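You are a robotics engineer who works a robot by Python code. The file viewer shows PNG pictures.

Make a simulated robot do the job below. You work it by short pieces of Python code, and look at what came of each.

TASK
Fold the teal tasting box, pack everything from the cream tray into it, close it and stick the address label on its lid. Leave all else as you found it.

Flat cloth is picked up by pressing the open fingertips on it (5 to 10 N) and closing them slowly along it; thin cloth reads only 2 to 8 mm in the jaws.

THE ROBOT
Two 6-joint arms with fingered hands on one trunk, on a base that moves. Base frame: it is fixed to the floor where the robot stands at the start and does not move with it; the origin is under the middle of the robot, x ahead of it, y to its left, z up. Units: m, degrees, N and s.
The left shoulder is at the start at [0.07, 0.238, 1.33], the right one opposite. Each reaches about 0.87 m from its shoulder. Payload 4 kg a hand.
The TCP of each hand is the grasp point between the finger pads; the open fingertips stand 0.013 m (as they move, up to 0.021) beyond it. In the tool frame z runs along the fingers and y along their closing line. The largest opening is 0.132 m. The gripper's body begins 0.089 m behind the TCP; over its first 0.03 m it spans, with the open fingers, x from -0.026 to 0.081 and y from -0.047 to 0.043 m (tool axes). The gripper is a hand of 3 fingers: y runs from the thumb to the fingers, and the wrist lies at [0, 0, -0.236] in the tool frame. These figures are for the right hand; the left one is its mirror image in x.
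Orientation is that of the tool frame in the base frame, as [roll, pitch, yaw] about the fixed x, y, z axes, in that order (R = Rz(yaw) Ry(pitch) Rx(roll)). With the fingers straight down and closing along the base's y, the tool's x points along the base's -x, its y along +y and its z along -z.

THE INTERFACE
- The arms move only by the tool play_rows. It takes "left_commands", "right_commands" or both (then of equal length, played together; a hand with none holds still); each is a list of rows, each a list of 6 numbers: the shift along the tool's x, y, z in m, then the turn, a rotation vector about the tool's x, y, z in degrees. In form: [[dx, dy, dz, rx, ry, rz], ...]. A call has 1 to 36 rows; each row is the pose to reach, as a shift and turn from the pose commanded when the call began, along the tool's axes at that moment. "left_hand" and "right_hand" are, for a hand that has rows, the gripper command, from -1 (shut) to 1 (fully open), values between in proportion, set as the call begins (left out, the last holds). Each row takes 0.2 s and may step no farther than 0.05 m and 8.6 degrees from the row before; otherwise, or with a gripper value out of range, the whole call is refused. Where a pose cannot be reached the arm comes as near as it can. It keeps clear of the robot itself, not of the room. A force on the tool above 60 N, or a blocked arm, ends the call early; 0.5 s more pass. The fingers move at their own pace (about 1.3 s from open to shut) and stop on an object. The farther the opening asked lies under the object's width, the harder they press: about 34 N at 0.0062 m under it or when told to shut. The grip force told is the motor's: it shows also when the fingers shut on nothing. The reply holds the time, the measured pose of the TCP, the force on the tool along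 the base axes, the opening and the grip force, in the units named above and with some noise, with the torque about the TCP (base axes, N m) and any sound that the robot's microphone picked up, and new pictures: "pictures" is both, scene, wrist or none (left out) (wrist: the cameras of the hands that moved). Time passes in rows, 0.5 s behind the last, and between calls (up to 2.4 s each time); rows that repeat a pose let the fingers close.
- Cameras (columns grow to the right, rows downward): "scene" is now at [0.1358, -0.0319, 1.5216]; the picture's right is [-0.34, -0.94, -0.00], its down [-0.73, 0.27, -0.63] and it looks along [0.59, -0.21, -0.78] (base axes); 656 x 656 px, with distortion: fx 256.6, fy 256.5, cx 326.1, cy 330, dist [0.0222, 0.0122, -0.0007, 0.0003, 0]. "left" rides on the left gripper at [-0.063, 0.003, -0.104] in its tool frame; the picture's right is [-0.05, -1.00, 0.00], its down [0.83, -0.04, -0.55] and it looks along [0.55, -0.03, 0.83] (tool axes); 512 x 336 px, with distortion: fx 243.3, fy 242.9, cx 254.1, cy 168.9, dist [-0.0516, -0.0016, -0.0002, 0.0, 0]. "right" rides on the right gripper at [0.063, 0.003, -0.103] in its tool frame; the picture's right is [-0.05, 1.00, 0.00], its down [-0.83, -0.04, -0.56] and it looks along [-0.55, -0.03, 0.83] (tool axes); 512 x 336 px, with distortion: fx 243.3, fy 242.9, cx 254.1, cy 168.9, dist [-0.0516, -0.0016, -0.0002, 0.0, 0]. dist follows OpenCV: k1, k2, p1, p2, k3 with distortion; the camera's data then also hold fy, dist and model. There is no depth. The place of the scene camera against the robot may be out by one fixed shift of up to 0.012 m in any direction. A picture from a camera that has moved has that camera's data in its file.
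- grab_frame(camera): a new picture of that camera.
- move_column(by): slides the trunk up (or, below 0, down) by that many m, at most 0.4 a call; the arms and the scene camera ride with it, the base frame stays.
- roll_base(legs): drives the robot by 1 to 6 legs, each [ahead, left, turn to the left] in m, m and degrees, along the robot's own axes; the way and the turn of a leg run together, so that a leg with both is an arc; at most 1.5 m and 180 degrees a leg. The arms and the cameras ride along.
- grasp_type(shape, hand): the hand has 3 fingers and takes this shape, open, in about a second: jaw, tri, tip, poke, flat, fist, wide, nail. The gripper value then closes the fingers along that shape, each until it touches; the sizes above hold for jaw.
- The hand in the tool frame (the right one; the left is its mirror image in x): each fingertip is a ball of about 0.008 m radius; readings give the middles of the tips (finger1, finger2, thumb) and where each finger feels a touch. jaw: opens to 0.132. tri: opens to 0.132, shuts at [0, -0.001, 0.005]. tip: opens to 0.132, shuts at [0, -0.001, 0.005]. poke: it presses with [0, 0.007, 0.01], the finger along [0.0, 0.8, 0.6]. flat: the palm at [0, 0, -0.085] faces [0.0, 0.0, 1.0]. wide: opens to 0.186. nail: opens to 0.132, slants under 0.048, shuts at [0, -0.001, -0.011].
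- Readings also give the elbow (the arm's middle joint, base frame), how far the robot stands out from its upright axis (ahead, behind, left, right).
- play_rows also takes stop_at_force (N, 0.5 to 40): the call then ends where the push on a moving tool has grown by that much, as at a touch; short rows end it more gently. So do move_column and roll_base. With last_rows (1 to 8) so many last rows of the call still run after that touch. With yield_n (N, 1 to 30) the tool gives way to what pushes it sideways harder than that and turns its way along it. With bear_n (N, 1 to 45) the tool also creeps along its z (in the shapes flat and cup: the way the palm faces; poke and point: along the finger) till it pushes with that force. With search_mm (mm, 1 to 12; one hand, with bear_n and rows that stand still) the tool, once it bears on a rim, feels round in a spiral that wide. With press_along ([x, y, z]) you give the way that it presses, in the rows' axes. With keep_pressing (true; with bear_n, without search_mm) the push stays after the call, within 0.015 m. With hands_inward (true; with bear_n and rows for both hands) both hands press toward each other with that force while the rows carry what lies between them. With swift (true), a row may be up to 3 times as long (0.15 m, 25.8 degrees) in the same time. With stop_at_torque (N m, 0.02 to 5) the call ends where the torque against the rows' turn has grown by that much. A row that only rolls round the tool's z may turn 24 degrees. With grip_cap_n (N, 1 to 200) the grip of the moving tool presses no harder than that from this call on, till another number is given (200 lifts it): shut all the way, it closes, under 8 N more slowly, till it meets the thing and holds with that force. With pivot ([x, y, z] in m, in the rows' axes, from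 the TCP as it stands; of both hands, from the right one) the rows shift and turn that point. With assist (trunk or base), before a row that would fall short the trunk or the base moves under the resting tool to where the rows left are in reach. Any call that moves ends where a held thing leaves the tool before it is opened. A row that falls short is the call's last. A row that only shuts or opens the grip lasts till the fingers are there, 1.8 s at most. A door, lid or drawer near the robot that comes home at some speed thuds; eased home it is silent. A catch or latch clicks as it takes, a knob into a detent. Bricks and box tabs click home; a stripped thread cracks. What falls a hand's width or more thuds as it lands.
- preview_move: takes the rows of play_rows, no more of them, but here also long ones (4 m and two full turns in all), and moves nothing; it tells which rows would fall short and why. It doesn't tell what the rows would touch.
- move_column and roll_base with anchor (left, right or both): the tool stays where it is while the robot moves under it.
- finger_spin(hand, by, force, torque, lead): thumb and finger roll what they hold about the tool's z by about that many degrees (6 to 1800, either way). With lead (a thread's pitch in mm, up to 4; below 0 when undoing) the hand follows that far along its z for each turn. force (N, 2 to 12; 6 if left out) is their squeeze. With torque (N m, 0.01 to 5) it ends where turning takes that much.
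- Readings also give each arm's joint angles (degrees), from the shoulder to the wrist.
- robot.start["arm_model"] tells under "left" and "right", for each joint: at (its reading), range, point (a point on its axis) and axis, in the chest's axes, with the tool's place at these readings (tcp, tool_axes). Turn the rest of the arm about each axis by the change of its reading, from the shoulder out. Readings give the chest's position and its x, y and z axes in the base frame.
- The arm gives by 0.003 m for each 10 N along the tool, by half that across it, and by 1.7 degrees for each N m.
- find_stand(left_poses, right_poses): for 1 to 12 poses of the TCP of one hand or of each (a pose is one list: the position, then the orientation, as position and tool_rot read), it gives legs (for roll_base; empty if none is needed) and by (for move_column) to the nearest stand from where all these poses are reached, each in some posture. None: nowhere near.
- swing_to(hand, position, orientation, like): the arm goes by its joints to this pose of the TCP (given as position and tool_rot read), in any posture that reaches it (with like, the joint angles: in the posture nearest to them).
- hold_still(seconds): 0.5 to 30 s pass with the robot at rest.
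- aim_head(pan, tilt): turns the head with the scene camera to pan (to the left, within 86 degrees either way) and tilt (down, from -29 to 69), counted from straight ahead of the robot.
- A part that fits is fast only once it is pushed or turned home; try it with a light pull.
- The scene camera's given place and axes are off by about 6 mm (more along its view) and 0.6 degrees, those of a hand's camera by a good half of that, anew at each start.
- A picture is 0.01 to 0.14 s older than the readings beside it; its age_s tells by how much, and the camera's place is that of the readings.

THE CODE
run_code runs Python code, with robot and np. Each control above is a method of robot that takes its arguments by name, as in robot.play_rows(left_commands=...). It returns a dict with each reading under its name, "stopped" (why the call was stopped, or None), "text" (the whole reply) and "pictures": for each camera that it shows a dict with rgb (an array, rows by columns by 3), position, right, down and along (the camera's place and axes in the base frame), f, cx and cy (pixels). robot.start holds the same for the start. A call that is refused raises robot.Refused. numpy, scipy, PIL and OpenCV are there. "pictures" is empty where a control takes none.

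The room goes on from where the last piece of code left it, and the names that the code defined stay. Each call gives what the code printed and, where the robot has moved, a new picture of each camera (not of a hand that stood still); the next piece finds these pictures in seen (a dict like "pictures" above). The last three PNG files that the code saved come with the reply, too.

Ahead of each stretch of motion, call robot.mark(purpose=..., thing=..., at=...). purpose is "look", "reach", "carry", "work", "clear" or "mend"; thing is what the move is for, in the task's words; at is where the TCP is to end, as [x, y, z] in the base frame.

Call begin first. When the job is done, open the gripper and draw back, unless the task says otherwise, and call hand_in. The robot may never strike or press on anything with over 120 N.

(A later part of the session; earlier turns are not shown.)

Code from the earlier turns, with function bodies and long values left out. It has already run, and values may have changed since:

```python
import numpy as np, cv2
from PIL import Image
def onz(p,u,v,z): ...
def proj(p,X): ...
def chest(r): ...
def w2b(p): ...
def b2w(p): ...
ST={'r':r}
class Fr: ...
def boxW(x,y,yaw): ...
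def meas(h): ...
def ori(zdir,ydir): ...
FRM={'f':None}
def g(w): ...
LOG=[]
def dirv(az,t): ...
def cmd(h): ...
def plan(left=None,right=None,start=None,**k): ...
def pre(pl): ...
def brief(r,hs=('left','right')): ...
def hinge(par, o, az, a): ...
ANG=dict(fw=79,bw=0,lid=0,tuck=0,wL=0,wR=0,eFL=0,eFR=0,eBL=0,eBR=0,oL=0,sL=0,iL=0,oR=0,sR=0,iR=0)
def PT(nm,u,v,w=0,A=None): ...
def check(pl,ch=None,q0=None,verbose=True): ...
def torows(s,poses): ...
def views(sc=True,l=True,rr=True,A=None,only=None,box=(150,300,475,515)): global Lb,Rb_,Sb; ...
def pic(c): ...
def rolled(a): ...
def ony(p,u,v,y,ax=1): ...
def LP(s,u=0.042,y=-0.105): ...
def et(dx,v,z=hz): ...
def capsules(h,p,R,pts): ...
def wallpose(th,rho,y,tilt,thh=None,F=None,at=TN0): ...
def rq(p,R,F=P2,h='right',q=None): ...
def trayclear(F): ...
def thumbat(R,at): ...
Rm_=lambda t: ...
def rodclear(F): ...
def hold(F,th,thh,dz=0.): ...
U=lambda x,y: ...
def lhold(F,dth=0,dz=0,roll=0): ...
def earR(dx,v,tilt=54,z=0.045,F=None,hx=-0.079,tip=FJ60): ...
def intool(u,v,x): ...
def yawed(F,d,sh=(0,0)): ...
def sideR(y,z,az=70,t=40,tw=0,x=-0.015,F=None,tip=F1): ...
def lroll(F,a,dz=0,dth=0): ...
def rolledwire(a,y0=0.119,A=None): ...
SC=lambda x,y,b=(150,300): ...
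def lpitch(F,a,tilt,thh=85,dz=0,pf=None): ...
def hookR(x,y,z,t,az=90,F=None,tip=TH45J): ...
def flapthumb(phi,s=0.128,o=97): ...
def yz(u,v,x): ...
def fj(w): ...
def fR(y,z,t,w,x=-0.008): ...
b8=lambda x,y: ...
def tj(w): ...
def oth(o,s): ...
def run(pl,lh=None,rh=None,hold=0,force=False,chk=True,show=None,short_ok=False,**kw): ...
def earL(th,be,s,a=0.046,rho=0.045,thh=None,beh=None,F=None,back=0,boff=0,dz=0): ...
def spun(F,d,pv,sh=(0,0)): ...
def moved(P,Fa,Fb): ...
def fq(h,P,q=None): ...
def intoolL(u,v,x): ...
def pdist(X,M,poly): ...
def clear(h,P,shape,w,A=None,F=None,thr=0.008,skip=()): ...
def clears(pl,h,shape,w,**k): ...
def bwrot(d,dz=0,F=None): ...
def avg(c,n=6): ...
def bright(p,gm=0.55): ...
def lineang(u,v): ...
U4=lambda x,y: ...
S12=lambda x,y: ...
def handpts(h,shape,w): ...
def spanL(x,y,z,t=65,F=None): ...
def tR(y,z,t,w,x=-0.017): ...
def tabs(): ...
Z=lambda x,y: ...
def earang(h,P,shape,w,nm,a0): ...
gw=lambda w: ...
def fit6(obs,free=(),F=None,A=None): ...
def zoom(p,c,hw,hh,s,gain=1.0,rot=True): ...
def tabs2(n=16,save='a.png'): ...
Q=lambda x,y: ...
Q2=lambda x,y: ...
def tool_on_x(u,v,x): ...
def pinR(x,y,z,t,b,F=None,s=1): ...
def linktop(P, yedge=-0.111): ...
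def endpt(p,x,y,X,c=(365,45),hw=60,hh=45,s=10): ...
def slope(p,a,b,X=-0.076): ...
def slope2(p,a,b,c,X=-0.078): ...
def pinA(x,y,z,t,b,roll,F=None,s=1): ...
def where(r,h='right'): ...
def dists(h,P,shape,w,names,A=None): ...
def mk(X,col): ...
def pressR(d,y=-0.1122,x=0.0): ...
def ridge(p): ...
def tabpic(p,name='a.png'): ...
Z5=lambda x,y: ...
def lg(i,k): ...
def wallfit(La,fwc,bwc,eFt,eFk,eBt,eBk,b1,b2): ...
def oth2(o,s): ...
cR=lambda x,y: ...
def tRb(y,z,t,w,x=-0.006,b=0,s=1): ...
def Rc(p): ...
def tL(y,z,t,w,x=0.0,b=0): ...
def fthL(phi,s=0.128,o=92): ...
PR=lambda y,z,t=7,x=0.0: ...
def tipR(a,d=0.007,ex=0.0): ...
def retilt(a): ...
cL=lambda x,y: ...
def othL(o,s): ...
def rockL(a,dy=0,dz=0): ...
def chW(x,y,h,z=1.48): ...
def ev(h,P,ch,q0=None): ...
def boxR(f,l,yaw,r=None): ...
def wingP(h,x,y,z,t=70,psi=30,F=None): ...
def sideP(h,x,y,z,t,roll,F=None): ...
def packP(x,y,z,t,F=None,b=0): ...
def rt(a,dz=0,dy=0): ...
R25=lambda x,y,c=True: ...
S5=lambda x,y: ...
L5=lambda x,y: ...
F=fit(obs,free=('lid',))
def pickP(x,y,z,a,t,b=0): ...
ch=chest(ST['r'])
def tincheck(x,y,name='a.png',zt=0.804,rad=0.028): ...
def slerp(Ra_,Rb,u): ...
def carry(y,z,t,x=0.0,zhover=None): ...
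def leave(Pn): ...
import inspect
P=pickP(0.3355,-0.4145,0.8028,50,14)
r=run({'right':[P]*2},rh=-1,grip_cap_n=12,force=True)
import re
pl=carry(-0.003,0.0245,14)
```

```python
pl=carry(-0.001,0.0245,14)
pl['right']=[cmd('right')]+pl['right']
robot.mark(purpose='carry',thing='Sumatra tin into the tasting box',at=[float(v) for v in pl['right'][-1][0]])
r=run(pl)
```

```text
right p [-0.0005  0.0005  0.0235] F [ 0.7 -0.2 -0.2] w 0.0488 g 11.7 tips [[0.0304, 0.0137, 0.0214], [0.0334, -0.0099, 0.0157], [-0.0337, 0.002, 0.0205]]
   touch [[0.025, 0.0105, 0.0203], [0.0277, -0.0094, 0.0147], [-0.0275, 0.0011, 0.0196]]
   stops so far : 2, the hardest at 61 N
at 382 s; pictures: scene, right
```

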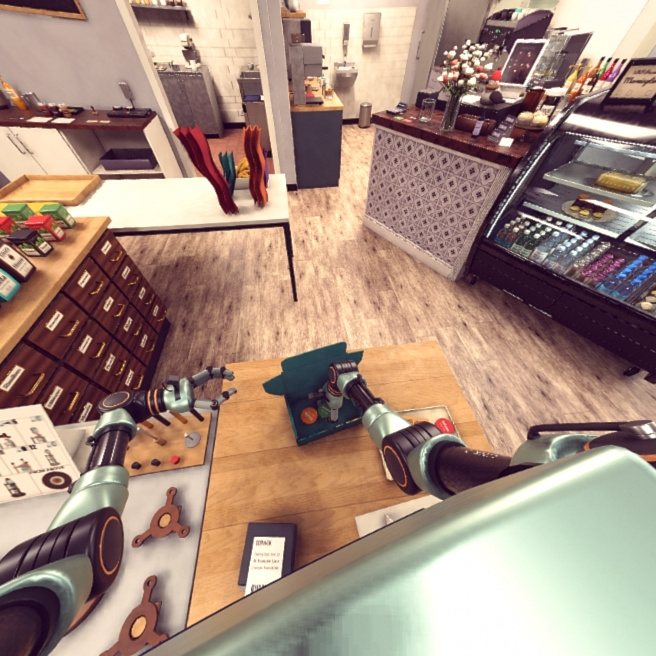

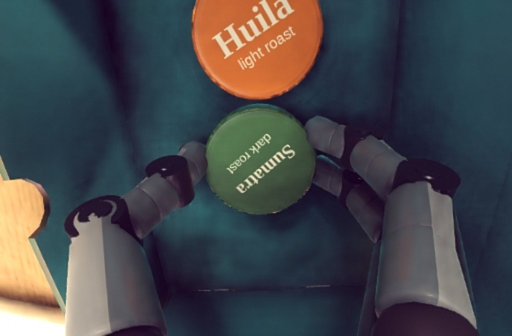

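```python
Pn=pickP(0.4155,-0.4345,0.845,5,10)
pl=leave(Pn)
robot.mark(purpose='reach',thing='Sidamo tin on the cream tray',at=[float(v) for v in Pn[0]])
r=run(pl,rh=g(0.068),force=True)
Ra=tincheck(0.4155,-0.4345)
```

```text
right p [-0.1843 -0.3618  0.0665] F [-0.7  0.8  0.5] w 0.0673 g 0.0 tips [[-0.1404, -0.3538, 0.0639], [-0.1434, -0.3766, 0.0593], [-0.2271, -0.3567, 0.0629]]
   stops so far : 2, the hardest at 61 N
at 386 s; pictures: scene, right, a.png
```

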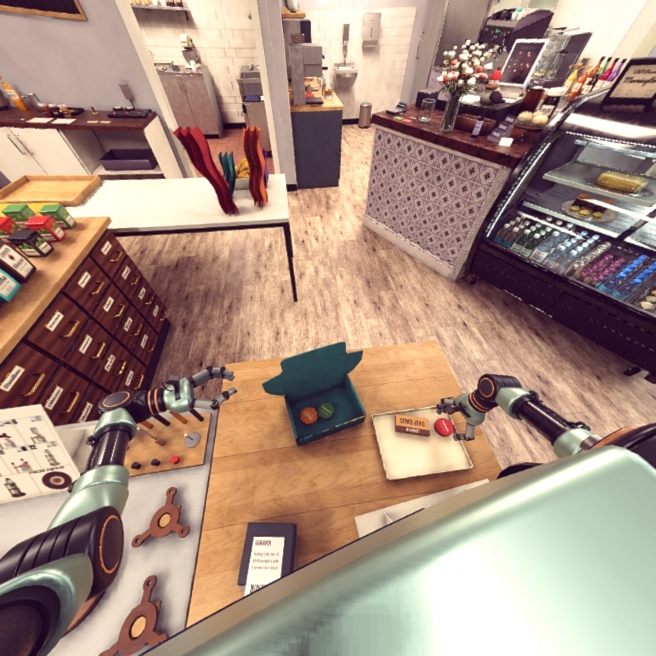

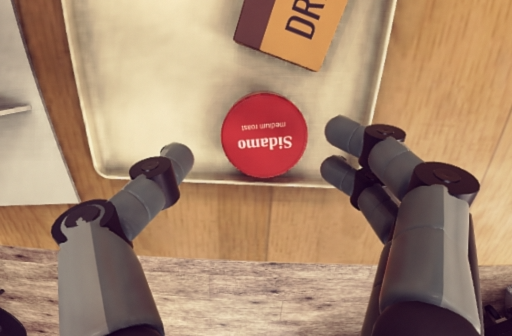

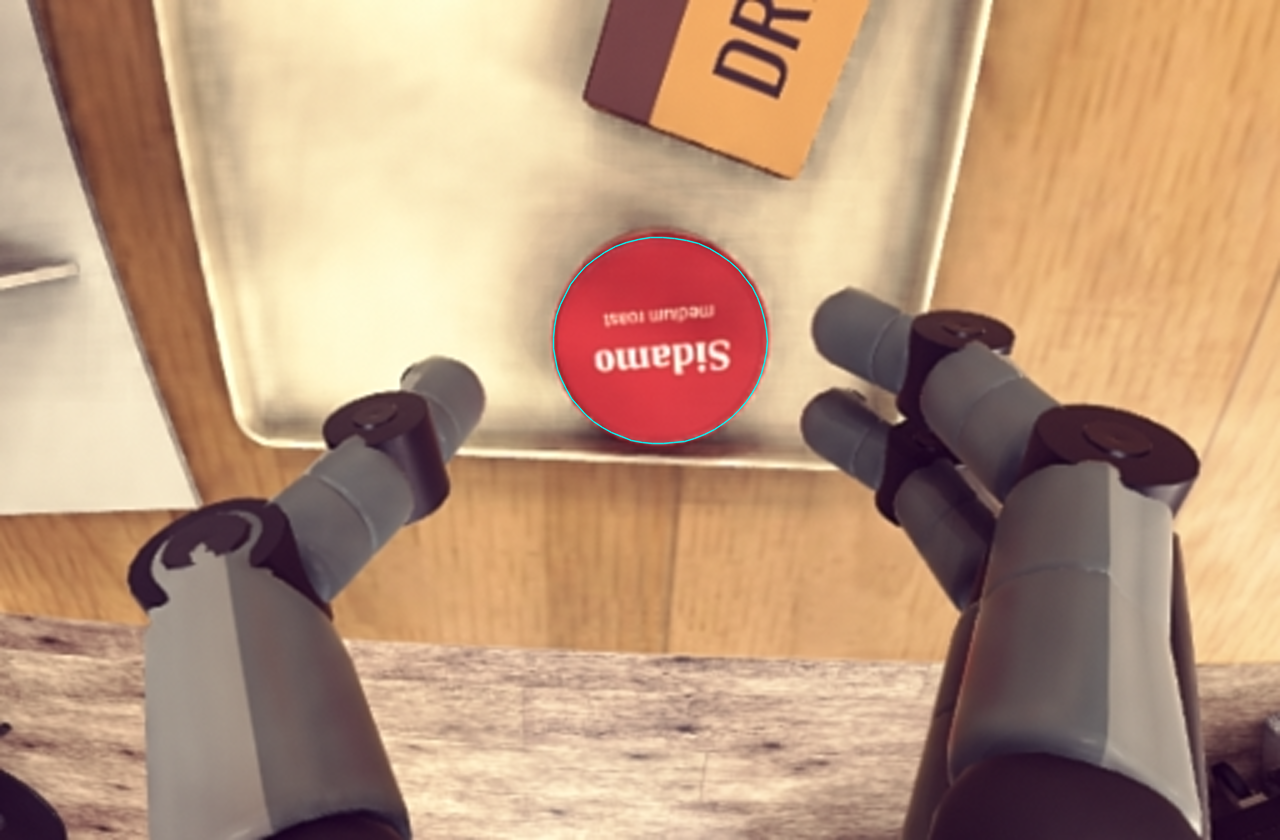

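```python
P=pickP(0.4155,-0.4335,0.8025,5,10)
robot.mark(purpose='reach',thing='Sidamo tin on the cream tray',at=[float(v) for v in P[0]])
r=run(plan(right=[P],v=0.02))
assert abs(r['right_force'][2])<4
r=run({'right':[cmd('right')]*3},rh=-1,grip_cap_n=12,force=True)
print(r['right_fingertips'],r['right_touch'])
```

```text
right p [-0.1829 -0.3605  0.0246] F [-1.1  0.2 -0.7] w 0.0673 g 0.0 tips [[-0.1389, -0.3524, 0.0219], [-0.1419, -0.3752, 0.0174], [-0.2257, -0.3554, 0.0211]]
   stops so far : 2, the hardest at 61 N
right p [-0.1834 -0.3609  0.0245] Fmean [ 0.02 -0.07 -0.07] w 0.0498 g 12.0 tips [[-0.1486, -0.3509, 0.0219], [-0.151, -0.3755, 0.0174], [-0.2155, -0.3577, 0.0209]]
   touch [[-0.1555, -0.3536, 0.0213], [-0.1565, -0.3725, 0.0171], [-0.2097, -0.3585, 0.02]]
   stops so far : 2, the hardest at 61 N
[[0.0127, 0.0336, 0.0049], [-0.0124, 0.0337, 0.005], [-0.0007, -0.0323, 0.0035]] [[0.0093, 0.027, 0.0049], [-0.0101, 0.0279, 0.0057], [-0.0011, -0.0264, 0.0044]]
at 389 s; pictures: scene, right
```

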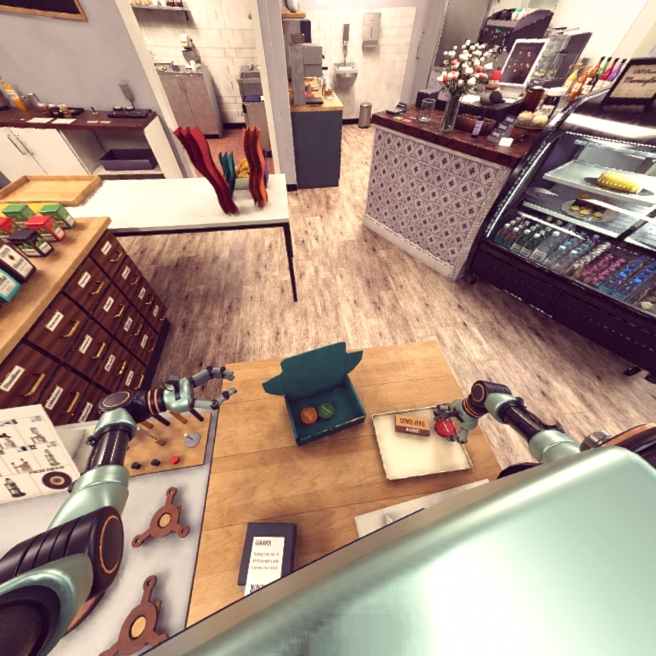

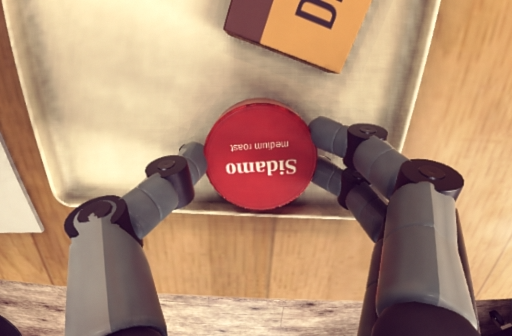

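```python
for px in [(585,97),(792,178),(610,0),(868,0)]: print(b2w(onz(Ra,*R25(*px),0.806)))
pl=carry(-0.064,0.0248,10)
print(check(pl,verbose=False))
robot.mark(purpose='carry',thing='Sidamo tin into the tasting box',at=[float(v) for v in pl['right'][-1][0]])
r=run(pl)
```

```text
[ 0.3959 -0.3764  0.806 ]
[ 0.4444 -0.3914  0.806 ]
[ 0.4011 -0.3571  0.806 ]
[ 0.4565 -0.3543  0.806 ]
{'right': array([ 16.9565,   0.3893,   0.    ,  49.3275,  11.3534, -66.6217,  -3.8475]), 'right_card': np.float64(0.05893225379675434), 'right_rod': np.float64(0.41344735402481303)}
right p [-0.0005 -0.0638  0.0255] F [ 0.6 -0.4 -0.7] w 0.0497 g 12.3 tips [[0.0319, -0.0514, 0.0229], [0.0332, -0.0751, 0.0185], [-0.0328, -0.0639, 0.0219]]
   touch [[0.0267, -0.0546, 0.0227], [0.0275, -0.0722, 0.0179], [-0.0276, -0.064, 0.0202]]
   stops so far : 2, the hardest at 61 N
at 392 s; pictures: scene, right
```

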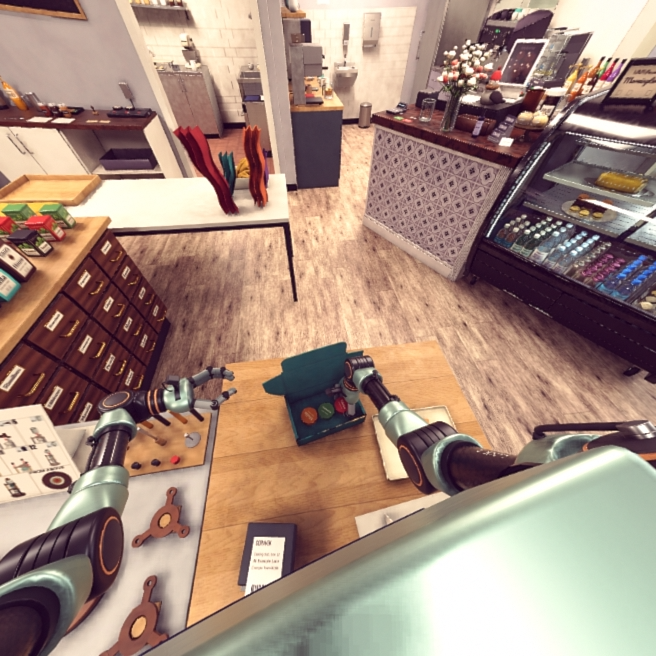

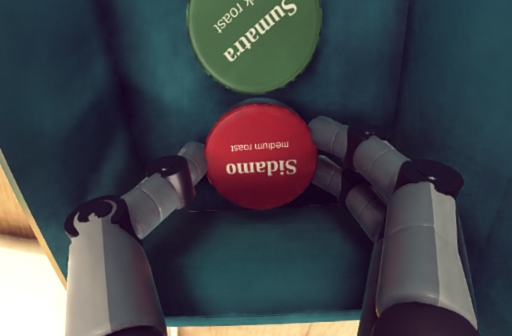

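```python
Pn=pickP(0.437,-0.332,0.845,-17,12)
pl=leave(Pn)
print(check(pl,verbose=False))
robot.mark(purpose='reach',thing='drip-bag pack on the cream tray',at=[float(v) for v in Pn[0]])
r=run(pl,rh=g(0.062),force=True)
Ra=avg('right',3);im=cv2.resize(Ra['rgb'],None,fx=2.5,fy=2.5,interpolation=cv2.INTER_CUBIC)
a=np.radians(-17);ex=np.array([np.cos(a),np.sin(a)]);ey=np.array([-np.sin(a),np.cos(a)])
X=np.array([w2b([*(np.array([0.437,-0.332])+sx*0.0255*ex+sy*0.054*ey),0.806]) for sx,sy in[(-1,-1),(1,-1),(1,1),(-1,1)]])
uv=(proj(Ra,X)+[6,0]+.5)*2.5-.5;cv2.polylines(im,[np.round(uv).astype(np.int32)],True,(0,255,255),1,cv2.LINE_AA)
Image.fromarray(im).save('a.png')
```

```text
{'right': array([-17.0685,  31.8956,   0.    ,  83.4451,  45.4978, -62.8091,  19.8737]), 'right_card': np.float64(0.057300603281535155), 'right_rod': np.float64(0.4134872107756617)}
right p [-0.1436 -0.2632  0.0655] F [ 0.1  0.2 -0.2] w 0.0617 g 0.1 tips [[-0.1031, -0.2705, 0.0629], [-0.1136, -0.2909, 0.0584], [-0.1785, -0.2437, 0.0617]]
   stops so far : 2, the hardest at 61 N
at 396 s; pictures: scene, right, a.png
```

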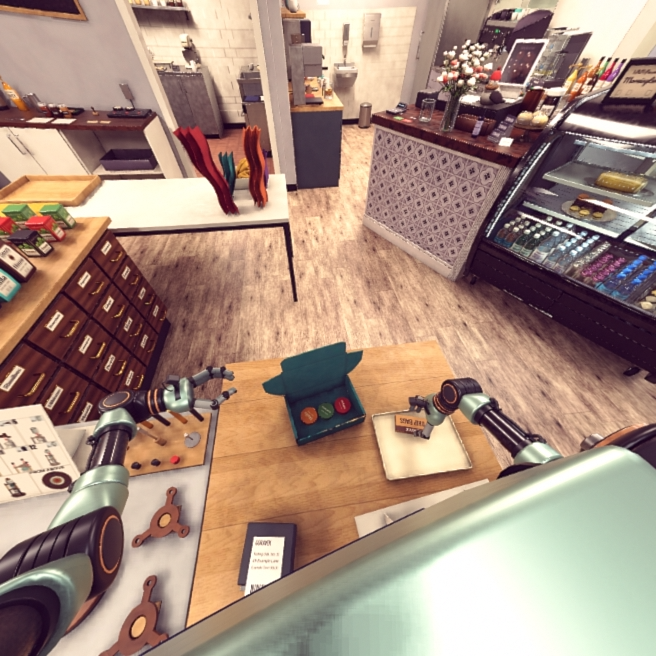

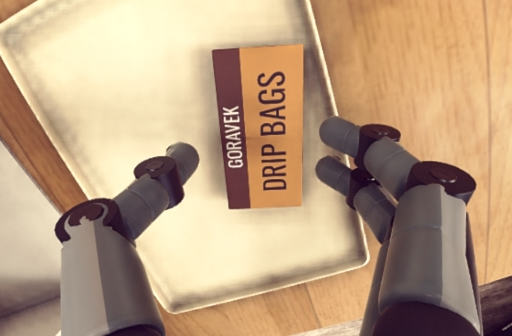

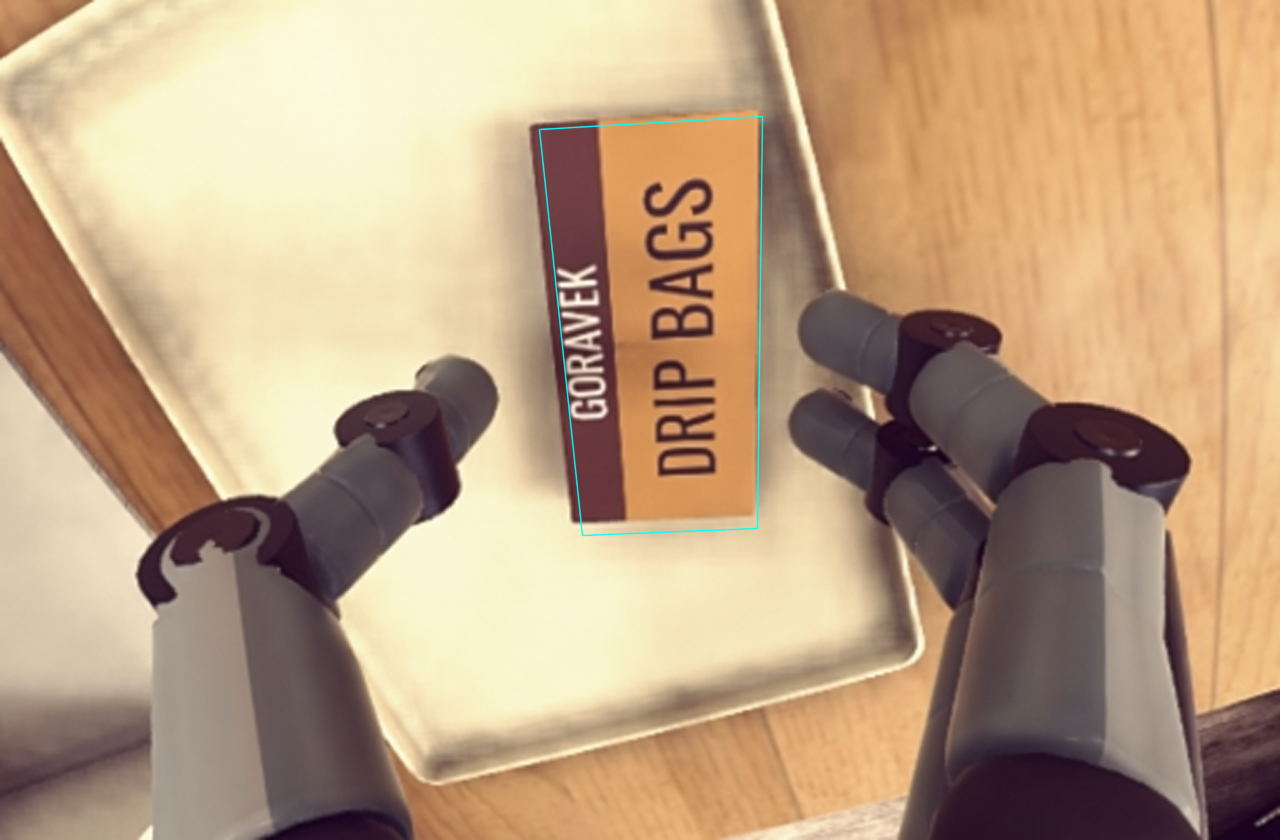

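```python
P=pickP(0.4358,-0.3305,0.8035,-17,12)
robot.mark(purpose='reach',thing='drip-bag pack on the cream tray',at=[float(v) for v in P[0]])
r=run(plan(right=[P],v=0.02))
assert abs(r['right_force'][2])<3 and not any(t is not None for t in r.get('right_touch') or [None])
r=run({'right':[cmd('right')]*3},rh=-1,grip_cap_n=10,force=True)
print(r['right_fingertips'],r['right_touch'])
```

```text
right p [-0.1431 -0.2624  0.0247] F [ 0.1  0.1 -0.4] w 0.0617 g 0.1 tips [[-0.1026, -0.2697, 0.0221], [-0.1131, -0.2901, 0.0175], [-0.178, -0.2429, 0.021]]
   stops so far : 2, the hardest at 61 N
right p [-0.143  -0.2624  0.0252] Fmean [ 0.06 -0.03  0.17] w 0.0499 g 10.3 tips [[-0.1072, -0.2673, 0.0235], [-0.1185, -0.2872, 0.0176], [-0.1725, -0.2452, 0.022]]
   touch [[-0.1133, -0.2637, 0.0226], [-0.1238, -0.2851, 0.019], [-0.1664, -0.2493, 0.0212]]
   stops so far : 2, the hardest at 61 N
[[0.0118, 0.0339, 0.0044], [-0.0118, 0.0332, 0.0054], [0.0007, -0.0342, 0.0032]] [[0.0119, 0.0268, 0.0053], [-0.0121, 0.0275, 0.0039], [-0.0002, -0.0268, 0.0039]]
at 399 s; pictures: scene, right
```

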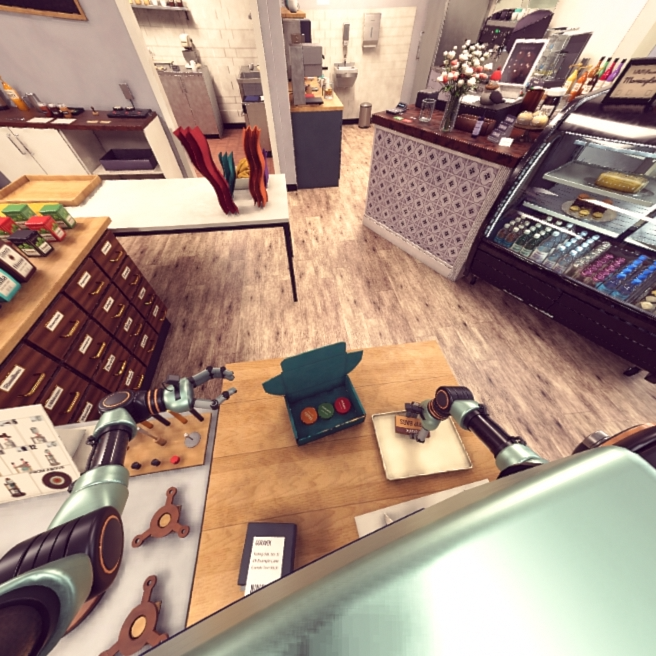

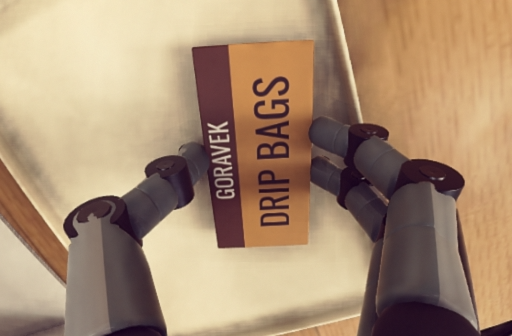

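```python
pl=carry(-0.005,0.0455,12)
print(check(pl,verbose=False))
robot.mark(purpose='carry',thing='drip-bag pack into the tasting box',at=[float(v) for v in pl['right'][-1][0]])
r=run(pl)
print(r['right_ft_torque'])
```

```text
{'right': array([ 14.9433,  -5.1436,   0.    ,  55.5443,   7.5224, -70.2971,  -0.3939]), 'right_card': np.float64(0.04974622454326643), 'right_rod': np.float64(0.36148544884066575)}
right p [-0.0014 -0.0063  0.046 ] F [ 0.2  0.3 -0.4] w 0.0499 g 9.9 tips [[0.0326, 0.0059, 0.044], [0.0317, -0.017, 0.0382], [-0.0356, -0.0048, 0.0431]]
   touch [[0.0254, 0.0061, 0.0439], [0.0258, -0.0173, 0.0382], [-0.0286, -0.0056, 0.0423]]
   stops so far : 2, the hardest at 61 N
[-0.02, 0.0, 0.0]
at 403 s; pictures: scene, right
```

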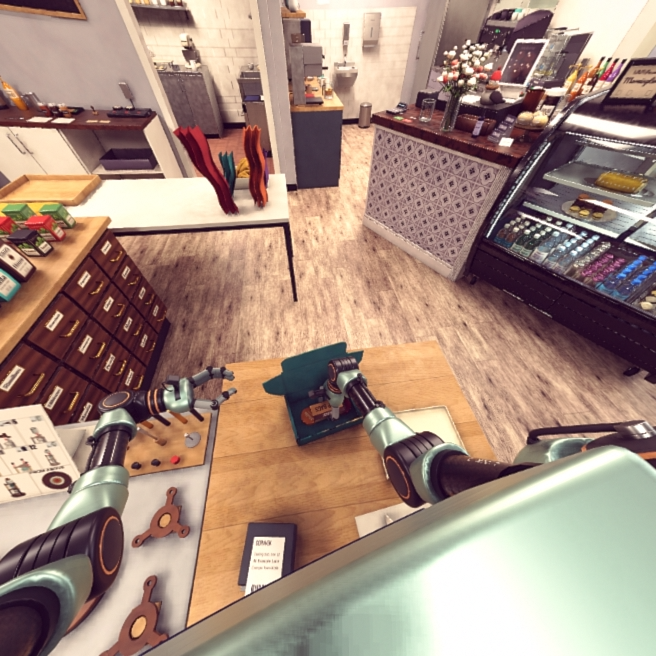

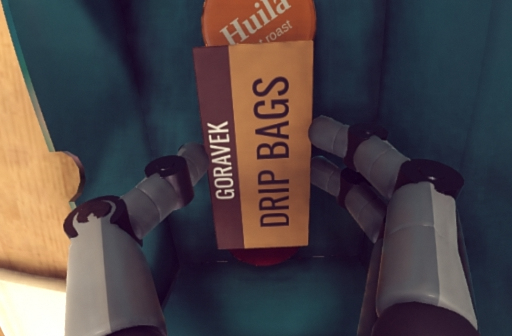

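```python
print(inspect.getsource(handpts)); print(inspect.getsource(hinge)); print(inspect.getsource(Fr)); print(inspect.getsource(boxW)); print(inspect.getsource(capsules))
F=FRM['f'];ch=chest(ST['r']);print(ch)
def shiftF(F,dx,dy,da=0):
    c=b2w(F.p([dx,dy,0]));yaw=np.degrees(np.arctan2(F.R[1,0],F.R[0,0]))+9
    return boxW(c[0],c[1],yaw+da)
print(shiftF(F,0,0).p([0,0,0]),F.p([0,0,0]))
def AA(**k): A=dict(ANG);A.update(k);return A
def wingR(h,t,psi): return wingP(h,0,0,0,t,psi,F=type('I',(),{'p':staticmethod(lambda v:np.array(v)),'R':np.eye(3)}))[1]
def wingpin(h,phi,t,psi,a=0.048,hh=0.10,lid=0,F=None):
    F=F or FRM['f'];s=1 if h=='left' else -1;n='wL' if s>0 else 'wR'
    X=PT(n,a,-s*hh,0,AA(lid=lid,**{n:phi}));R=wingR(h,t,psi)
    return F.p(X-0.005*R[:,2]),F.R@R
def wingpush(h,phi,t,psi,w,a=0.048,hh=0.11,lid=0,F=None,off=0.0093):
    F=F or FRM['f'];s=1 if h=='left' else -1;n='wL' if s>0 else 'wR'
    X=PT(n,a,-s*hh,-off,AA(lid=lid,**{n:phi}));R=wingR(h,t,psi)
    up=np.sign(R[2,0])
    return F.p(X-R@np.array([up*0.012,w/2+0.008,0.005])),F.R@R
for dy in(0,0.04,0.08):
  Fs=shiftF(F,0,dy)
  for t,psi in((60,25),(70,30),(75,35),(75,45)):
    print('dy',dy,'t',t,'psi',psi)
    for h in('left','right'):
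        ps=[wingpin(h,0,t,10,F=F),wingpin(h,25,t,psi,F=Fs),wingpin(h,55,t,psi,F=Fs),wingpush(h,95,t,psi,0.03,F=Fs),wingpush(h,95,t,psi,0.03,lid=25,F=Fs),wingpush(h,95,t,psi,0.03,lid=48,F=Fs)]
        out=[]
        for P in ps:
            q,e,cd,j2=ev(h,P,ch,[20,20,0,50,60,-80,-20] if h=='left' else [0,20,0,50,-60,-70,0]);out.append('e%.3f c%.2f j2 %.0f j4 %.0f j6 %.0f'%(e,cd,j2,q[3],q[5]))
        print('  ',h[0],' | '.join(out[i] for i in(0,1,3,5)))
```

```text
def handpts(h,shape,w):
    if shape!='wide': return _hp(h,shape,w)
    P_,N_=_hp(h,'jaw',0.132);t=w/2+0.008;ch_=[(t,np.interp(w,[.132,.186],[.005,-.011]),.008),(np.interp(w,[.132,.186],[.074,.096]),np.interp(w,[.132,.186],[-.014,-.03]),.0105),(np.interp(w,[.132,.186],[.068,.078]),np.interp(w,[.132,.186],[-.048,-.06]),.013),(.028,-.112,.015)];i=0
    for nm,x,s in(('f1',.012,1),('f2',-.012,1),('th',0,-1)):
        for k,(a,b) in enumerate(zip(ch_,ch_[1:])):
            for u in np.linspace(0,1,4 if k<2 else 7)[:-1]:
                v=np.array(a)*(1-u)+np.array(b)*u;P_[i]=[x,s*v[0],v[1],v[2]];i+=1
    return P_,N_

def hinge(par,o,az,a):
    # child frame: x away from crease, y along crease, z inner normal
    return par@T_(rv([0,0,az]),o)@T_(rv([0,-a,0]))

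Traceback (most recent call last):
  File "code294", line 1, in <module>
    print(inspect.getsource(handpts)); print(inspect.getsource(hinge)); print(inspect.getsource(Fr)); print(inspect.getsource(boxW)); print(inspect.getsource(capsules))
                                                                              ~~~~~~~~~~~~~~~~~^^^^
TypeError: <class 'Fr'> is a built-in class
at 403 s; pictures: none, as the robot has not moved
```

```python
F=FRM['f'];ch=chest(ST['r'])
def shiftF(F,dx,dy,da=0):
    c=b2w(F.p([dx,dy,0]));yaw=np.degrees(np.arctan2(F.R[1,0],F.R[0,0]))+9
    return boxW(c[0],c[1],yaw+da)
print(shiftF(F,0,0).p([0,0.1,0]),F.p([0,0.1,0]))
def AA(**k): A=dict(ANG);A.update(k);return A
def wingR(h,t,psi):
    s=1 if h=='left' else -1
    return ori(dirv(-s*(90-psi),t),[np.cos(np.radians(psi)),s*np.sin(np.radians(psi)),0])
def wingpin(h,phi,t,psi,a=0.048,hh=0.10,lid=0,F=None):
    F=F or FRM['f'];s=1 if h=='left' else -1;n='wL' if s>0 else 'wR'
    X=PT(n,a,-s*hh,0,AA(lid=lid,**{n:phi}));R=wingR(h,t,psi)
    return F.p(X-0.005*R[:,2]),F.R@R
def wingpush(h,phi,t,psi,w,a=0.048,hh=0.11,lid=0,F=None,off=0.0093):
    F=F or FRM['f'];s=1 if h=='left' else -1;n='wL' if s>0 else 'wR'
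    X=PT(n,a,-s*hh,-off,AA(lid=lid,**{n:phi}));R=wingR(h,t,psi)
    up=np.sign(R[2,0])
    return F.p(X-R@np.array([up*0.012,w/2+0.008,0.005])),F.R@R
print(PT('wL',0.048,-0.1,-0.01,AA(wL=90)),PT('wR',0.048,0.1,-0.01,AA(wR=90)))
for dy in(0,0.04,0.08):
  Fs=shiftF(F,0,dy)
  for t,psi in((60,25),(70,30),(75,35),(75,45)):
    print('dy',dy,'t',t,'psi',psi)
    for h in('left','right'):
        ps=[wingpin(h,0,t,10,F=F),wingpin(h,25,t,psi,F=Fs),wingpin(h,55,t,psi,F=Fs),wingpush(h,95,t,psi,0.03,F=Fs),wingpush(h,95,t,psi,0.03,lid=25,F=Fs),wingpush(h,95,t,psi,0.03,lid=48,F=Fs)]
        out=[]
        for P in ps:
            q,e,cd,j2=ev(h,P,ch,[20,20,0,50,60,-80,-20] if h=='left' else [0,20,0,50,-60,-70,0]);out.append('e%.3f c%.2f j2 %.0f j4 %.0f j6 %.0f'%(e,cd,j2,q[3],q[5]))
        print('  ',h[0],' | '.join(out[i] for i in(0,1,3,5)))
```

```text
[ 0.9795 -0.3592  0.779 ] [ 0.9795 -0.3592  0.779 ]
[0.0364 0.117  0.1793] [ 0.0364 -0.117   0.1793]
dy 0 t 60 psi 25
   l e0.000 c0.35 j2 9 j4 45 j6 -72 | e0.000 c0.31 j2 5 j4 69 j6 -61 | e0.000 c0.26 j2 -1 j4 79 j6 -61 | e0.000 c0.25 j2 -0 j4 72 j6 -55
   r e0.012 c0.24 j2 38 j4 11 j6 -84 | e0.000 c0.13 j2 35 j4 50 j6 -73 | e0.000 c0.08 j2 35 j4 70 j6 -67 | e0.000 c0.05 j2 33 j4 62 j6 -65
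dy 0 t 70 psi 30
   l e0.000 c0.38 j2 13 j4 25 j6 -72 | e0.000 c0.31 j2 6 j4 64 j6 -55 | e0.000 c0.26 j2 -0 j4 73 j6 -54 | e0.000 c0.26 j2 1 j4 63 j6 -51
   r e0.031 c0.23 j2 38 j4 11 j6 -86 | e0.000 c0.12 j2 35 j4 41 j6 -73 | e0.000 c0.07 j2 34 j4 63 j6 -65 | e0.000 c0.04 j2 31 j4 51 j6 -67
dy 0 t 75 psi 35
   l e0.006 c0.39 j2 15 j4 11 j6 -73 | e0.000 c0.30 j2 6 j4 62 j6 -51 | e0.000 c0.26 j2 -1 j4 70 j6 -50 | e0.000 c0.25 j2 0 j4 58 j6 -49
   r e0.041 c0.22 j2 38 j4 11 j6 -87 | e0.000 c0.11 j2 34 j4 39 j6 -71 | e0.000 c0.06 j2 32 j4 61 j6 -62 | e0.000 c0.03 j2 29 j4 46 j6 -68
dy 0 t 75 psi 45
   l e0.006 c0.39 j2 15 j4 11 j6 -73 | e0.000 c0.28 j2 2 j4 68 j6 -41 | e0.000 c0.23 j2 -5 j4 74 j6 -40 | e0.000 c0.23 j2 -3 j4 60 j6 -41
   r e0.041 c0.22 j2 38 j4 11 j6 -87 | e0.000 c0.08 j2 33 j4 54 j6 -57 | e0.000 c0.04 j2 30 j4 70 j6 -50 | e0.000 c0.00 j2 27 j4 56 j6 -56
dy 0.04 t 60 psi 25
   l e0.000 c0.35 j2 9 j4 45 j6 -72 | e0.000 c0.33 j2 10 j4 69 j6 -63 | e0.000 c0.29 j2 4 j4 80 j6 -63 | e0.000 c0.29 j2 5 j4 73 j6 -57
   r e0.012 c0.24 j2 38 j4 11 j6 -84 | e0.000 c0.11 j2 32 j4 57 j6 -70 | e0.000 c0.07 j2 31 j4 74 j6 -65 | e0.000 c0.04 j2 29 j4 67 j6 -62
dy 0.04 t 70 psi 30
   l e0.000 c0.38 j2 13 j4 25 j6 -72 | e0.000 c0.34 j2 11 j4 64 j6 -57 | e0.000 c0.30 j2 5 j4 75 j6 -56 | e0.000 c0.29 j2 6 j4 65 j6 -53
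   r e0.031 c0.23 j2 38 j4 11 j6 -86 | e0.000 c0.10 j2 32 j4 49 j6 -68 | e0.000 c0.06 j2 29 j4 68 j6 -62 | e0.000 c0.03 j2 27 j4 57 j6 -64
dy 0.04 t 75 psi 35
   l e0.006 c0.39 j2 15 j4 11 j6 -73 | e0.000 c0.33 j2 10 j4 62 j6 -53 | e0.000 c0.29 j2 4 j4 72 j6 -51 | e0.000 c0.28 j2 5 j4 60 j6 -52
   r e0.041 c0.22 j2 38 j4 11 j6 -87 | e0.000 c0.09 j2 31 j4 48 j6 -66 | e0.000 c0.05 j2 28 j4 66 j6 -59 | e0.000 c0.02 j2 26 j4 52 j6 -63
dy 0.04 t 75 psi 45
   l e0.006 c0.39 j2 15 j4 11 j6 -73 | e0.000 c0.31 j2 7 j4 69 j6 -43 | e0.000 c0.26 j2 -0 j4 76 j6 -42 | e0.000 c0.26 j2 1 j4 63 j6 -43
   r e0.041 c0.22 j2 38 j4 11 j6 -87 | e0.000 c0.06 j2 30 j4 60 j6 -53 | e0.000 c0.03 j2 26 j4 74 j6 -47 | e0.000 c-0.01 j2 23 j4 60 j6 -53
dy 0.08 t 60 psi 25
   l e0.000 c0.35 j2 9 j4 45 j6 -72 | e0.000 c0.36 j2 15 j4 68 j6 -65 | e0.000 c0.33 j2 10 j4 80 j6 -64 | e0.000 c0.32 j2 10 j4 74 j6 -58
   r e0.012 c0.24 j2 38 j4 11 j6 -84 | e0.000 c0.09 j2 28 j4 62 j6 -68 | e0.000 c0.06 j2 26 j4 78 j6 -64 | e0.000 c0.03 j2 24 j4 71 j6 -60
dy 0.08 t 70 psi 30
   l e0.000 c0.38 j2 13 j4 25 j6 -72 | e0.000 c0.37 j2 16 j4 63 j6 -59 | e0.000 c0.33 j2 10 j4 75 j6 -57 | e0.000 c0.32 j2 10 j4 65 j6 -56
   r e0.031 c0.23 j2 38 j4 11 j6 -86 | e0.000 c0.09 j2 28 j4 56 j6 -65 | e0.000 c0.05 j2 25 j4 72 j6 -60 | e0.000 c0.02 j2 23 j4 61 j6 -60
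dy 0.08 t 75 psi 35
   l e0.006 c0.39 j2 15 j4 11 j6 -73 | e0.000 c0.36 j2 15 j4 62 j6 -56 | e0.000 c0.32 j2 9 j4 72 j6 -53 | e0.000 c0.32 j2 9 j4 60 j6 -54
   r e0.041 c0.22 j2 38 j4 11 j6 -87 | e0.000 c0.08 j2 27 j4 54 j6 -62 | e0.000 c0.04 j2 24 j4 70 j6 -56 | e0.000 c0.01 j2 22 j4 56 j6 -60
dy 0.08 t 75 psi 45
   l e0.006 c0.39 j2 15 j4 11 j6 -73 | e0.000 c0.34 j2 12 j4 69 j6 -45 | e0.000 c0.29 j2 5 j4 77 j6 -43 | e0.000 c0.29 j2 6 j4 64 j6 -45
   r e0.041 c0.22 j2 38 j4 11 j6 -87 | e0.000 c0.05 j2 26 j4 64 j6 -49 | e0.000 c0.02 j2 20 j4 76 j6 -45 | e0.000 c-0.02 j2 19 j4 63 j6 -50
at 403 s; pictures: none, as the robot has not moved
```

```python
def tuckP(roll,s_=0.043,y=0.088,t=85,lid=0,F=None,dz=0,dx=0,lead=0):
    X=PT('tuck',s_,0,0,AA(lid=lid,tuck=roll));tot=roll+lid-2.5*2+lead
    return sideP('left',X[0]+dx,y,X[2]+dz,t,tot,F)
print(PT('tuck',0,0),PT('tuck',0.043,0), F.inv(cmd('left')[0]))
for t in(75,85,95):
    pl={'left':[tuckP(a,t=t) for a in range(0,131,10)]}
    print(t);check(pl)
    for a in(0,60,110,120,130): print('  ',a,ev('left',tuckP(a,t=t),ch,[20,20,0,50,80,-80,-20-a])[0].round(0),clear('left',tuckP(a,t=t),'jaw',0.002,A=AA(tuck=a),skip=('tuck',),thr=0.015))
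for t,psi in((55,10),(60,15),(60,18),(55,15)):
    print(t,psi,ev('right',wingpin('right',0,t,psi),ch,[0,20,0,50,-60,-70,0]))
```

```text
[0.0868 0.     0.2247] [0.089  0.     0.2677] [0.0634 0.2493 0.2725]
75
left 14 rows ikerr 0.028 card 0.301 rods 0.127 q [  30.   -5.    0.   14.  102.  -77. -172.] j2margin 3 j4min 11 |j5|max 103 |j6| 72-82 |j7|max 172
   0 [ 36.  -6.   0.  32.  72. -82. -14.] 
   60 [ 15.  -7.   0.  57.  80. -73. -72.] 
   110 [  32.   -5.    0.   11.  102.  -77. -154.] 
   120 [  31.   -5.    0.   11.  103.  -78. -164.] 
   130 [  30.   -5.    0.   14.  102.  -77. -172.] lid-th1 11, wL-th2 5
85
left 14 rows ikerr 0.029 card 0.337 rods 0.106 q [  35.   -5.    0.   11.   93.  -79. -170.] j2margin 7 j4min 11 |j5|max 93 |j6| 79-83 |j7|max 170
   0 [ 44.  -5.   0.  11.  84. -82. -30.] 
   60 [ 28.  -5.   0.  32.  86. -81. -85.] 
   110 [  35.   -5.    0.   11.   92.  -80. -149.] 
   120 [  35.   -5.    0.   11.   93.  -79. -160.] wL-th2 10
   130 [  35.   -5.    0.   11.   93.  -79. -170.] lid-th1 8, wL-th2 -0
95
left 14 rows ikerr 0.032 card 0.361 rods 0.103 q [  38.   -5.    0.   11.   83.  -80. -166.] j2margin 9 j4min 11 |j5|max 92 |j6| 80-87 |j7|max 166
   0 [ 41.  -5.   0.  11.  92. -84. -33.] 
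   60 [ 39.  -5.   0.  11.  88. -87. -95.] 
   110 [  38.   -5.    0.   11.   84.  -83. -146.] wL-th2 10
   120 [  38.   -5.    0.   11.   83.  -82. -156.] lid-th1 12, wL-th2 2
   130 [  38.   -5.    0.   11.   83.  -80. -166.] lid-th1 5, wL-th2 -7
55 10 (array([ 42.4272,  22.9952,   0.    ,  10.7618,  72.385 , -82.6507, -35.6712]), np.float64(0.0033161729182818274), np.float64(0.24905395882192588), np.float64(38.22816363043765))
60 15 (array([ 39.8341,  23.6394,   0.    ,  10.7603,  80.3699, -81.9662, -36.2155]), np.float64(0.0036570820517492475), np.float64(0.23578939593429643), np.float64(38.26736116724799))
60 18 (array([ 33.6388,  23.9863,   0.    ,  20.8754,  83.7496, -80.8524, -30.4334]), np.float64(1.2847958448765785e-08), np.float64(0.20604773565988416), np.float64(37.123337084667256))
55 15 (array([ 31.5905,  23.8126,   0.    ,  28.7795,  77.7978, -81.2336, -25.0452]), np.float64(3.441220899250592e-11), np.float64(0.1973719836531922), np.float64(36.40339908760574))
at 403 s; pictures: scene
```

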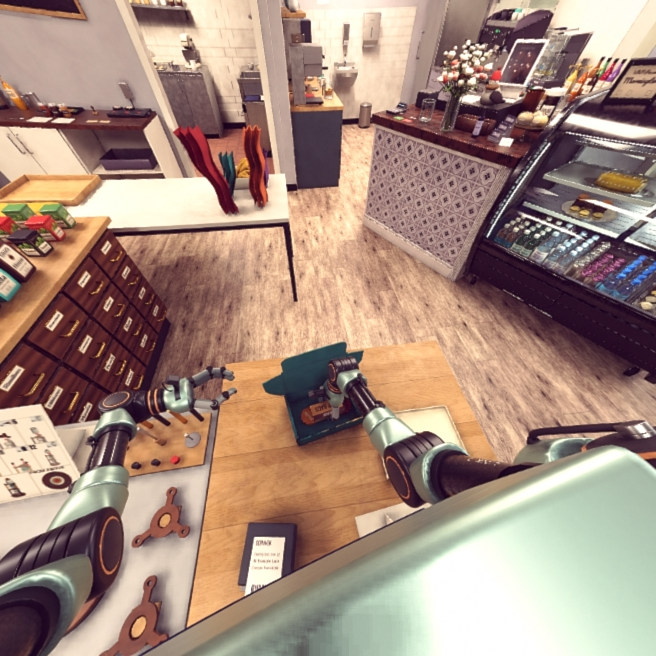

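```python
print(ch)
def tuckP(roll,s_=0.043,y=0.088,t=85,lid=None,F=None,dz=0,dx=0,lead=0):
    lid=ANG['lid'] if lid is None else lid
    X=PT('tuck',s_,0,0,AA(lid=lid,tuck=roll));tot=roll+lid+ANG['bw']-90+lead
    return sideP('left',X[0]+dx,y,X[2]+dz,t,tot,F)
import copy
def chdz(dz):
    c=chest(ST['r']);return (c[0]+np.array([0,0,dz]),)+tuple(c[1:])
for dz in(-0.03,-0.05,-0.08):
    c2=chdz(dz);print('dz',dz)
    for t in(80,88):
        check({'left':[tuckP(a,t=t) for a in range(0,126,5)]},c2)
    Fs=shiftF(F,0,0.04)
    for t,psi in((60,25),(55,28)):
      for h in('left','right'):
        ps=[wingpin(h,0,t,10,F=F),wingpin(h,25,t,psi,F=Fs),wingpin(h,55,t,psi,F=Fs),wingpush(h,95,t,psi,0.03,F=Fs),wingpush(h,95,t,psi,0.03,lid=25,F=Fs),wingpush(h,95,t,psi,0.03,lid=48,F=Fs)]
        out=[]
        for P in ps:
            q,e,cd,j2=ev(h,P,c2,[20,20,0,50,60,-80,-20]);out.append('e%.3f c%.3f j2 %.0f j4 %.0f j6 %.0f'%(e,cd,j2,q[3],q[5]))
        print('  ',t,psi,h[0],' | '.join(out[i] for i in(0,1,3,5)))
```

```text
(array([ 0.5123, -0.345 ,  1.4879]), array([[ 0.9988, -0.0491,  0.0026],
       [ 0.0491,  0.9988,  0.0005],
       [-0.0026, -0.0004,  1.    ]]))
dz -0.03
left 26 rows ikerr 0.009 card 0.298 rods 0.101 q [  35.   -5.    0.   11.   98.  -81. -168.] j2margin 3 j4min 11 |j5|max 98 |j6| 77-84 |j7|max 168
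left 26 rows ikerr 0.013 card 0.323 rods 0.088 q [  37.   -5.    0.   11.   90.  -83. -164.] j2margin 6 j4min 11 |j5|max 90 |j6| 83-85 |j7|max 164
   60 25 l e0.000 c0.333 j2 8 j4 56 j6 -75 | e0.000 c0.326 j2 10 j4 76 j6 -66 | e0.000 c0.285 j2 4 j4 87 j6 -66 | e0.000 c0.283 j2 4 j4 82 j6 -59
   60 25 r e0.000 c0.232 j2 40 j4 11 j6 -88 | e0.000 c0.078 j2 34 j4 66 j6 -70 | e0.000 c0.044 j2 33 j4 82 j6 -65 | e0.000 c0.018 j2 31 j4 76 j6 -62
   55 28 l e0.000 c0.325 j2 7 j4 60 j6 -76 | e0.000 c0.313 j2 8 j4 82 j6 -66 | e0.000 c0.268 j2 1 j4 92 j6 -67 | e0.000 c0.267 j2 1 j4 87 j6 -58
   55 28 r e0.000 c0.182 j2 37 j4 34 j6 -87 | e0.000 c0.070 j2 34 j4 73 j6 -67 | e0.000 c0.042 j2 32 j4 88 j6 -63 | e0.000 c0.018 j2 31 j4 83 j6 -58
dz -0.05
left 26 rows ikerr 0.000 card 0.290 rods 0.093 q [  33.   -5.    0.   16.   98.  -83. -164.] j2margin 3 j4min 16 |j5|max 98 |j6| 78-85 |j7|max 164
left 26 rows ikerr 0.003 card 0.310 rods 0.079 q [  39.   -5.    0.   11.   90.  -85. -163.] j2margin 5 j4min 11 |j5|max 90 |j6| 85-86 |j7|max 163
   60 25 l e0.000 c0.326 j2 8 j4 61 j6 -77 | e0.000 c0.323 j2 10 j4 81 j6 -68 | e0.000 c0.280 j2 3 j4 91 j6 -68 | e0.000 c0.280 j2 4 j4 87 j6 -61
   60 25 r e0.000 c0.173 j2 39 j4 32 j6 -90 | e0.000 c0.062 j2 36 j4 70 j6 -70 | e0.000 c0.028 j2 34 j4 86 j6 -65 | e0.000 c0.005 j2 33 j4 81 j6 -61
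   55 28 l e0.000 c0.318 j2 6 j4 65 j6 -79 | e0.000 c0.309 j2 8 j4 86 j6 -68 | e0.000 c0.262 j2 -0 j4 95 j6 -69 | e0.000 c0.263 j2 1 j4 92 j6 -61
   55 28 r e0.000 c0.156 j2 38 j4 42 j6 -89 | e0.000 c0.055 j2 36 j4 77 j6 -68 | e0.000 c0.026 j2 34 j4 92 j6 -64 | e0.000 c0.006 j2 32 j4 88 j6 -58
dz -0.08
left 26 rows ikerr 0.000 card 0.280 rods 0.093 q [  22.   -5.    0.   42.   94.  -81. -149.] j2margin 2 j4min 42 |j5|max 94 |j6| 78-87 |j7|max 149
left 26 rows ikerr 0.000 card 0.297 rods 0.075 q [  28.   -5.    0.   37.   88.  -86. -148.] j2margin 4 j4min 37 |j5|max 88 |j6| 85-87 |j7|max 148
   60 25 l e0.000 c0.319 j2 8 j4 69 j6 -81 | e0.000 c0.319 j2 10 j4 87 j6 -71 | e0.000 c0.273 j2 3 j4 97 j6 -72 | e0.000 c0.275 j2 3 j4 94 j6 -65
   60 25 r e0.000 c0.138 j2 39 j4 45 j6 -91 | e0.000 c0.042 j2 38 j4 77 j6 -70 | e0.000 c0.006 j2 37 j4 92 j6 -65 | e0.000 c-0.013 j2 35 j4 89 j6 -60
   55 28 l e0.000 c0.311 j2 6 j4 72 j6 -82 | e0.000 c0.305 j2 8 j4 91 j6 -72 | e0.000 c0.253 j2 -1 j4 101 j6 -73 | e0.000 c0.257 j2 -0 j4 99 j6 -65
   55 28 r e0.000 c0.130 j2 39 j4 52 j6 -90 | e0.000 c0.037 j2 38 j4 83 j6 -68 | e0.000 c0.004 j2 37 j4 97 j6 -64 | e0.000 c-0.010 j2 35 j4 95 j6 -57
at 403 s; pictures: none, as the robot has not moved
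```

```python
F=FRM['f'];DZ=0.07
Pp=wingpin('right',0,58,10);Pq=(Pp[0]-0.045*Pp[1][:,2]+np.array([0,0,DZ]),Pp[1])
p0,R0=cmd('right');b=F.inv(p0);print(b,F.inv(Pq[0]))
st=(F.p(b+[0,0,0.001]),R0)
pl=plan(right=[(F.p([0,-0.008,0.115]),slerp(R0,Pq[1],0.05)),(F.p([0.0,-0.085,0.2]),slerp(R0,Pq[1],0.45)),(F.p([0.025,-0.175,0.255]),slerp(R0,Pq[1],0.85)),Pq],start={'right':st},v=0.036,rad=0.03)
pl['right']=[st]+pl['right']
check(pl);clears(pl,'right','jaw',0.062,thr=0.012);print(pre(pl))
for dz in np.linspace(0,DZ,5): print(clear('right',(Pq[0]-[0,0,dz],Pq[1]),'jaw',0.062,thr=0.02))
print(ev('right',Pp,chdz(-DZ)))
```

```text
[ 0.     -0.005   0.0455] [ 0.0762 -0.1968  0.2733]
right 12 rows ikerr 0.000 card 0.071 rods 0.362 q [ 29.  32.   0.  45.  84. -94. -15.] j2margin 4 j4min 45 |j5|max 85 |j6| 71-94 |j7|max 15
  row 1 lid-f22 11
[]





(array([ 28.2101,  27.0826,   0.    ,  44.5756,  81.3949, -90.2574, -15.6559]), np.float64(1.101791435814016e-12), np.float64(0.14302617698331993), np.float64(38.77196406575106))
at 403 s; pictures: scene
```

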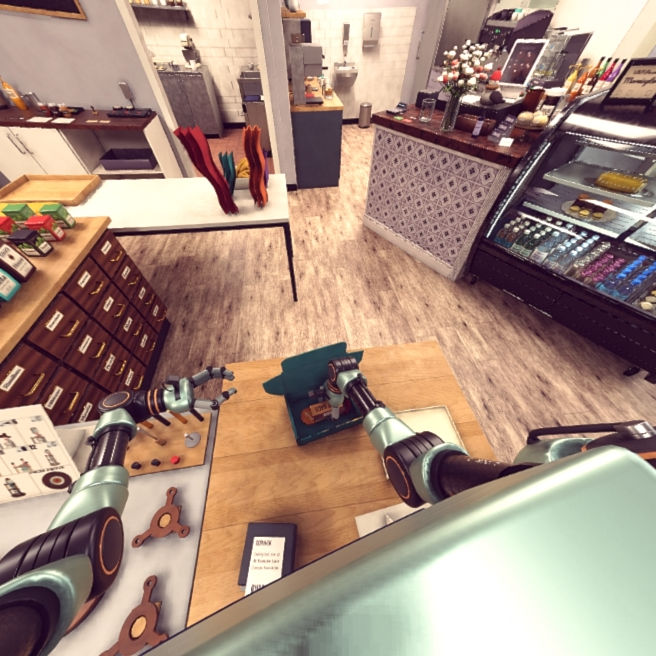

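```python
pl['right'][0]=(F.p(b+[0,0,-0.001]),R0)
robot.mark(purpose='reach',thing='right wing of the tasting box lid',at=[float(v) for v in Pq[0]-[0,0,DZ]])
r=run(pl,rh=g(0.064),force=True)
if not r.get('stopped'):
    r=robot.move_column(by=-DZ,anchor='left');ST['r']=r;LOG.append(r['text']);brief(r)
    print(r['chest position'])
    views()
```

```text
right p [ 0.0772 -0.1981  0.2717] F [ 0.8  0.4 -0.8] w 0.063 g 0.2 tips [[0.1172, -0.1948, 0.279], [0.1166, -0.2076, 0.2587], [0.0373, -0.1879, 0.2708]]
   stops so far : 2, the hardest at 61 N
left p [0.0636 0.2495 0.2718] F [-0.2 -0.7 -0.3] w 0.0303 g 0.1 tips [[0.0872, 0.2441, 0.2828], [0.0864, 0.2482, 0.2591], [0.04, 0.2439, 0.271]]
right p [ 0.0768 -0.1978  0.203 ] F [ 1.1 -0.1 -0.4] w 0.063 g 0.0 tips [[0.1168, -0.1944, 0.2103], [0.1162, -0.2073, 0.1899], [0.0369, -0.1876, 0.2021]]
   stops so far : 2, the hardest at 61 N
[0.512, -0.3469, 1.4205]
at 408 s; pictures: scene, right, a.png, b.png, c.png
```

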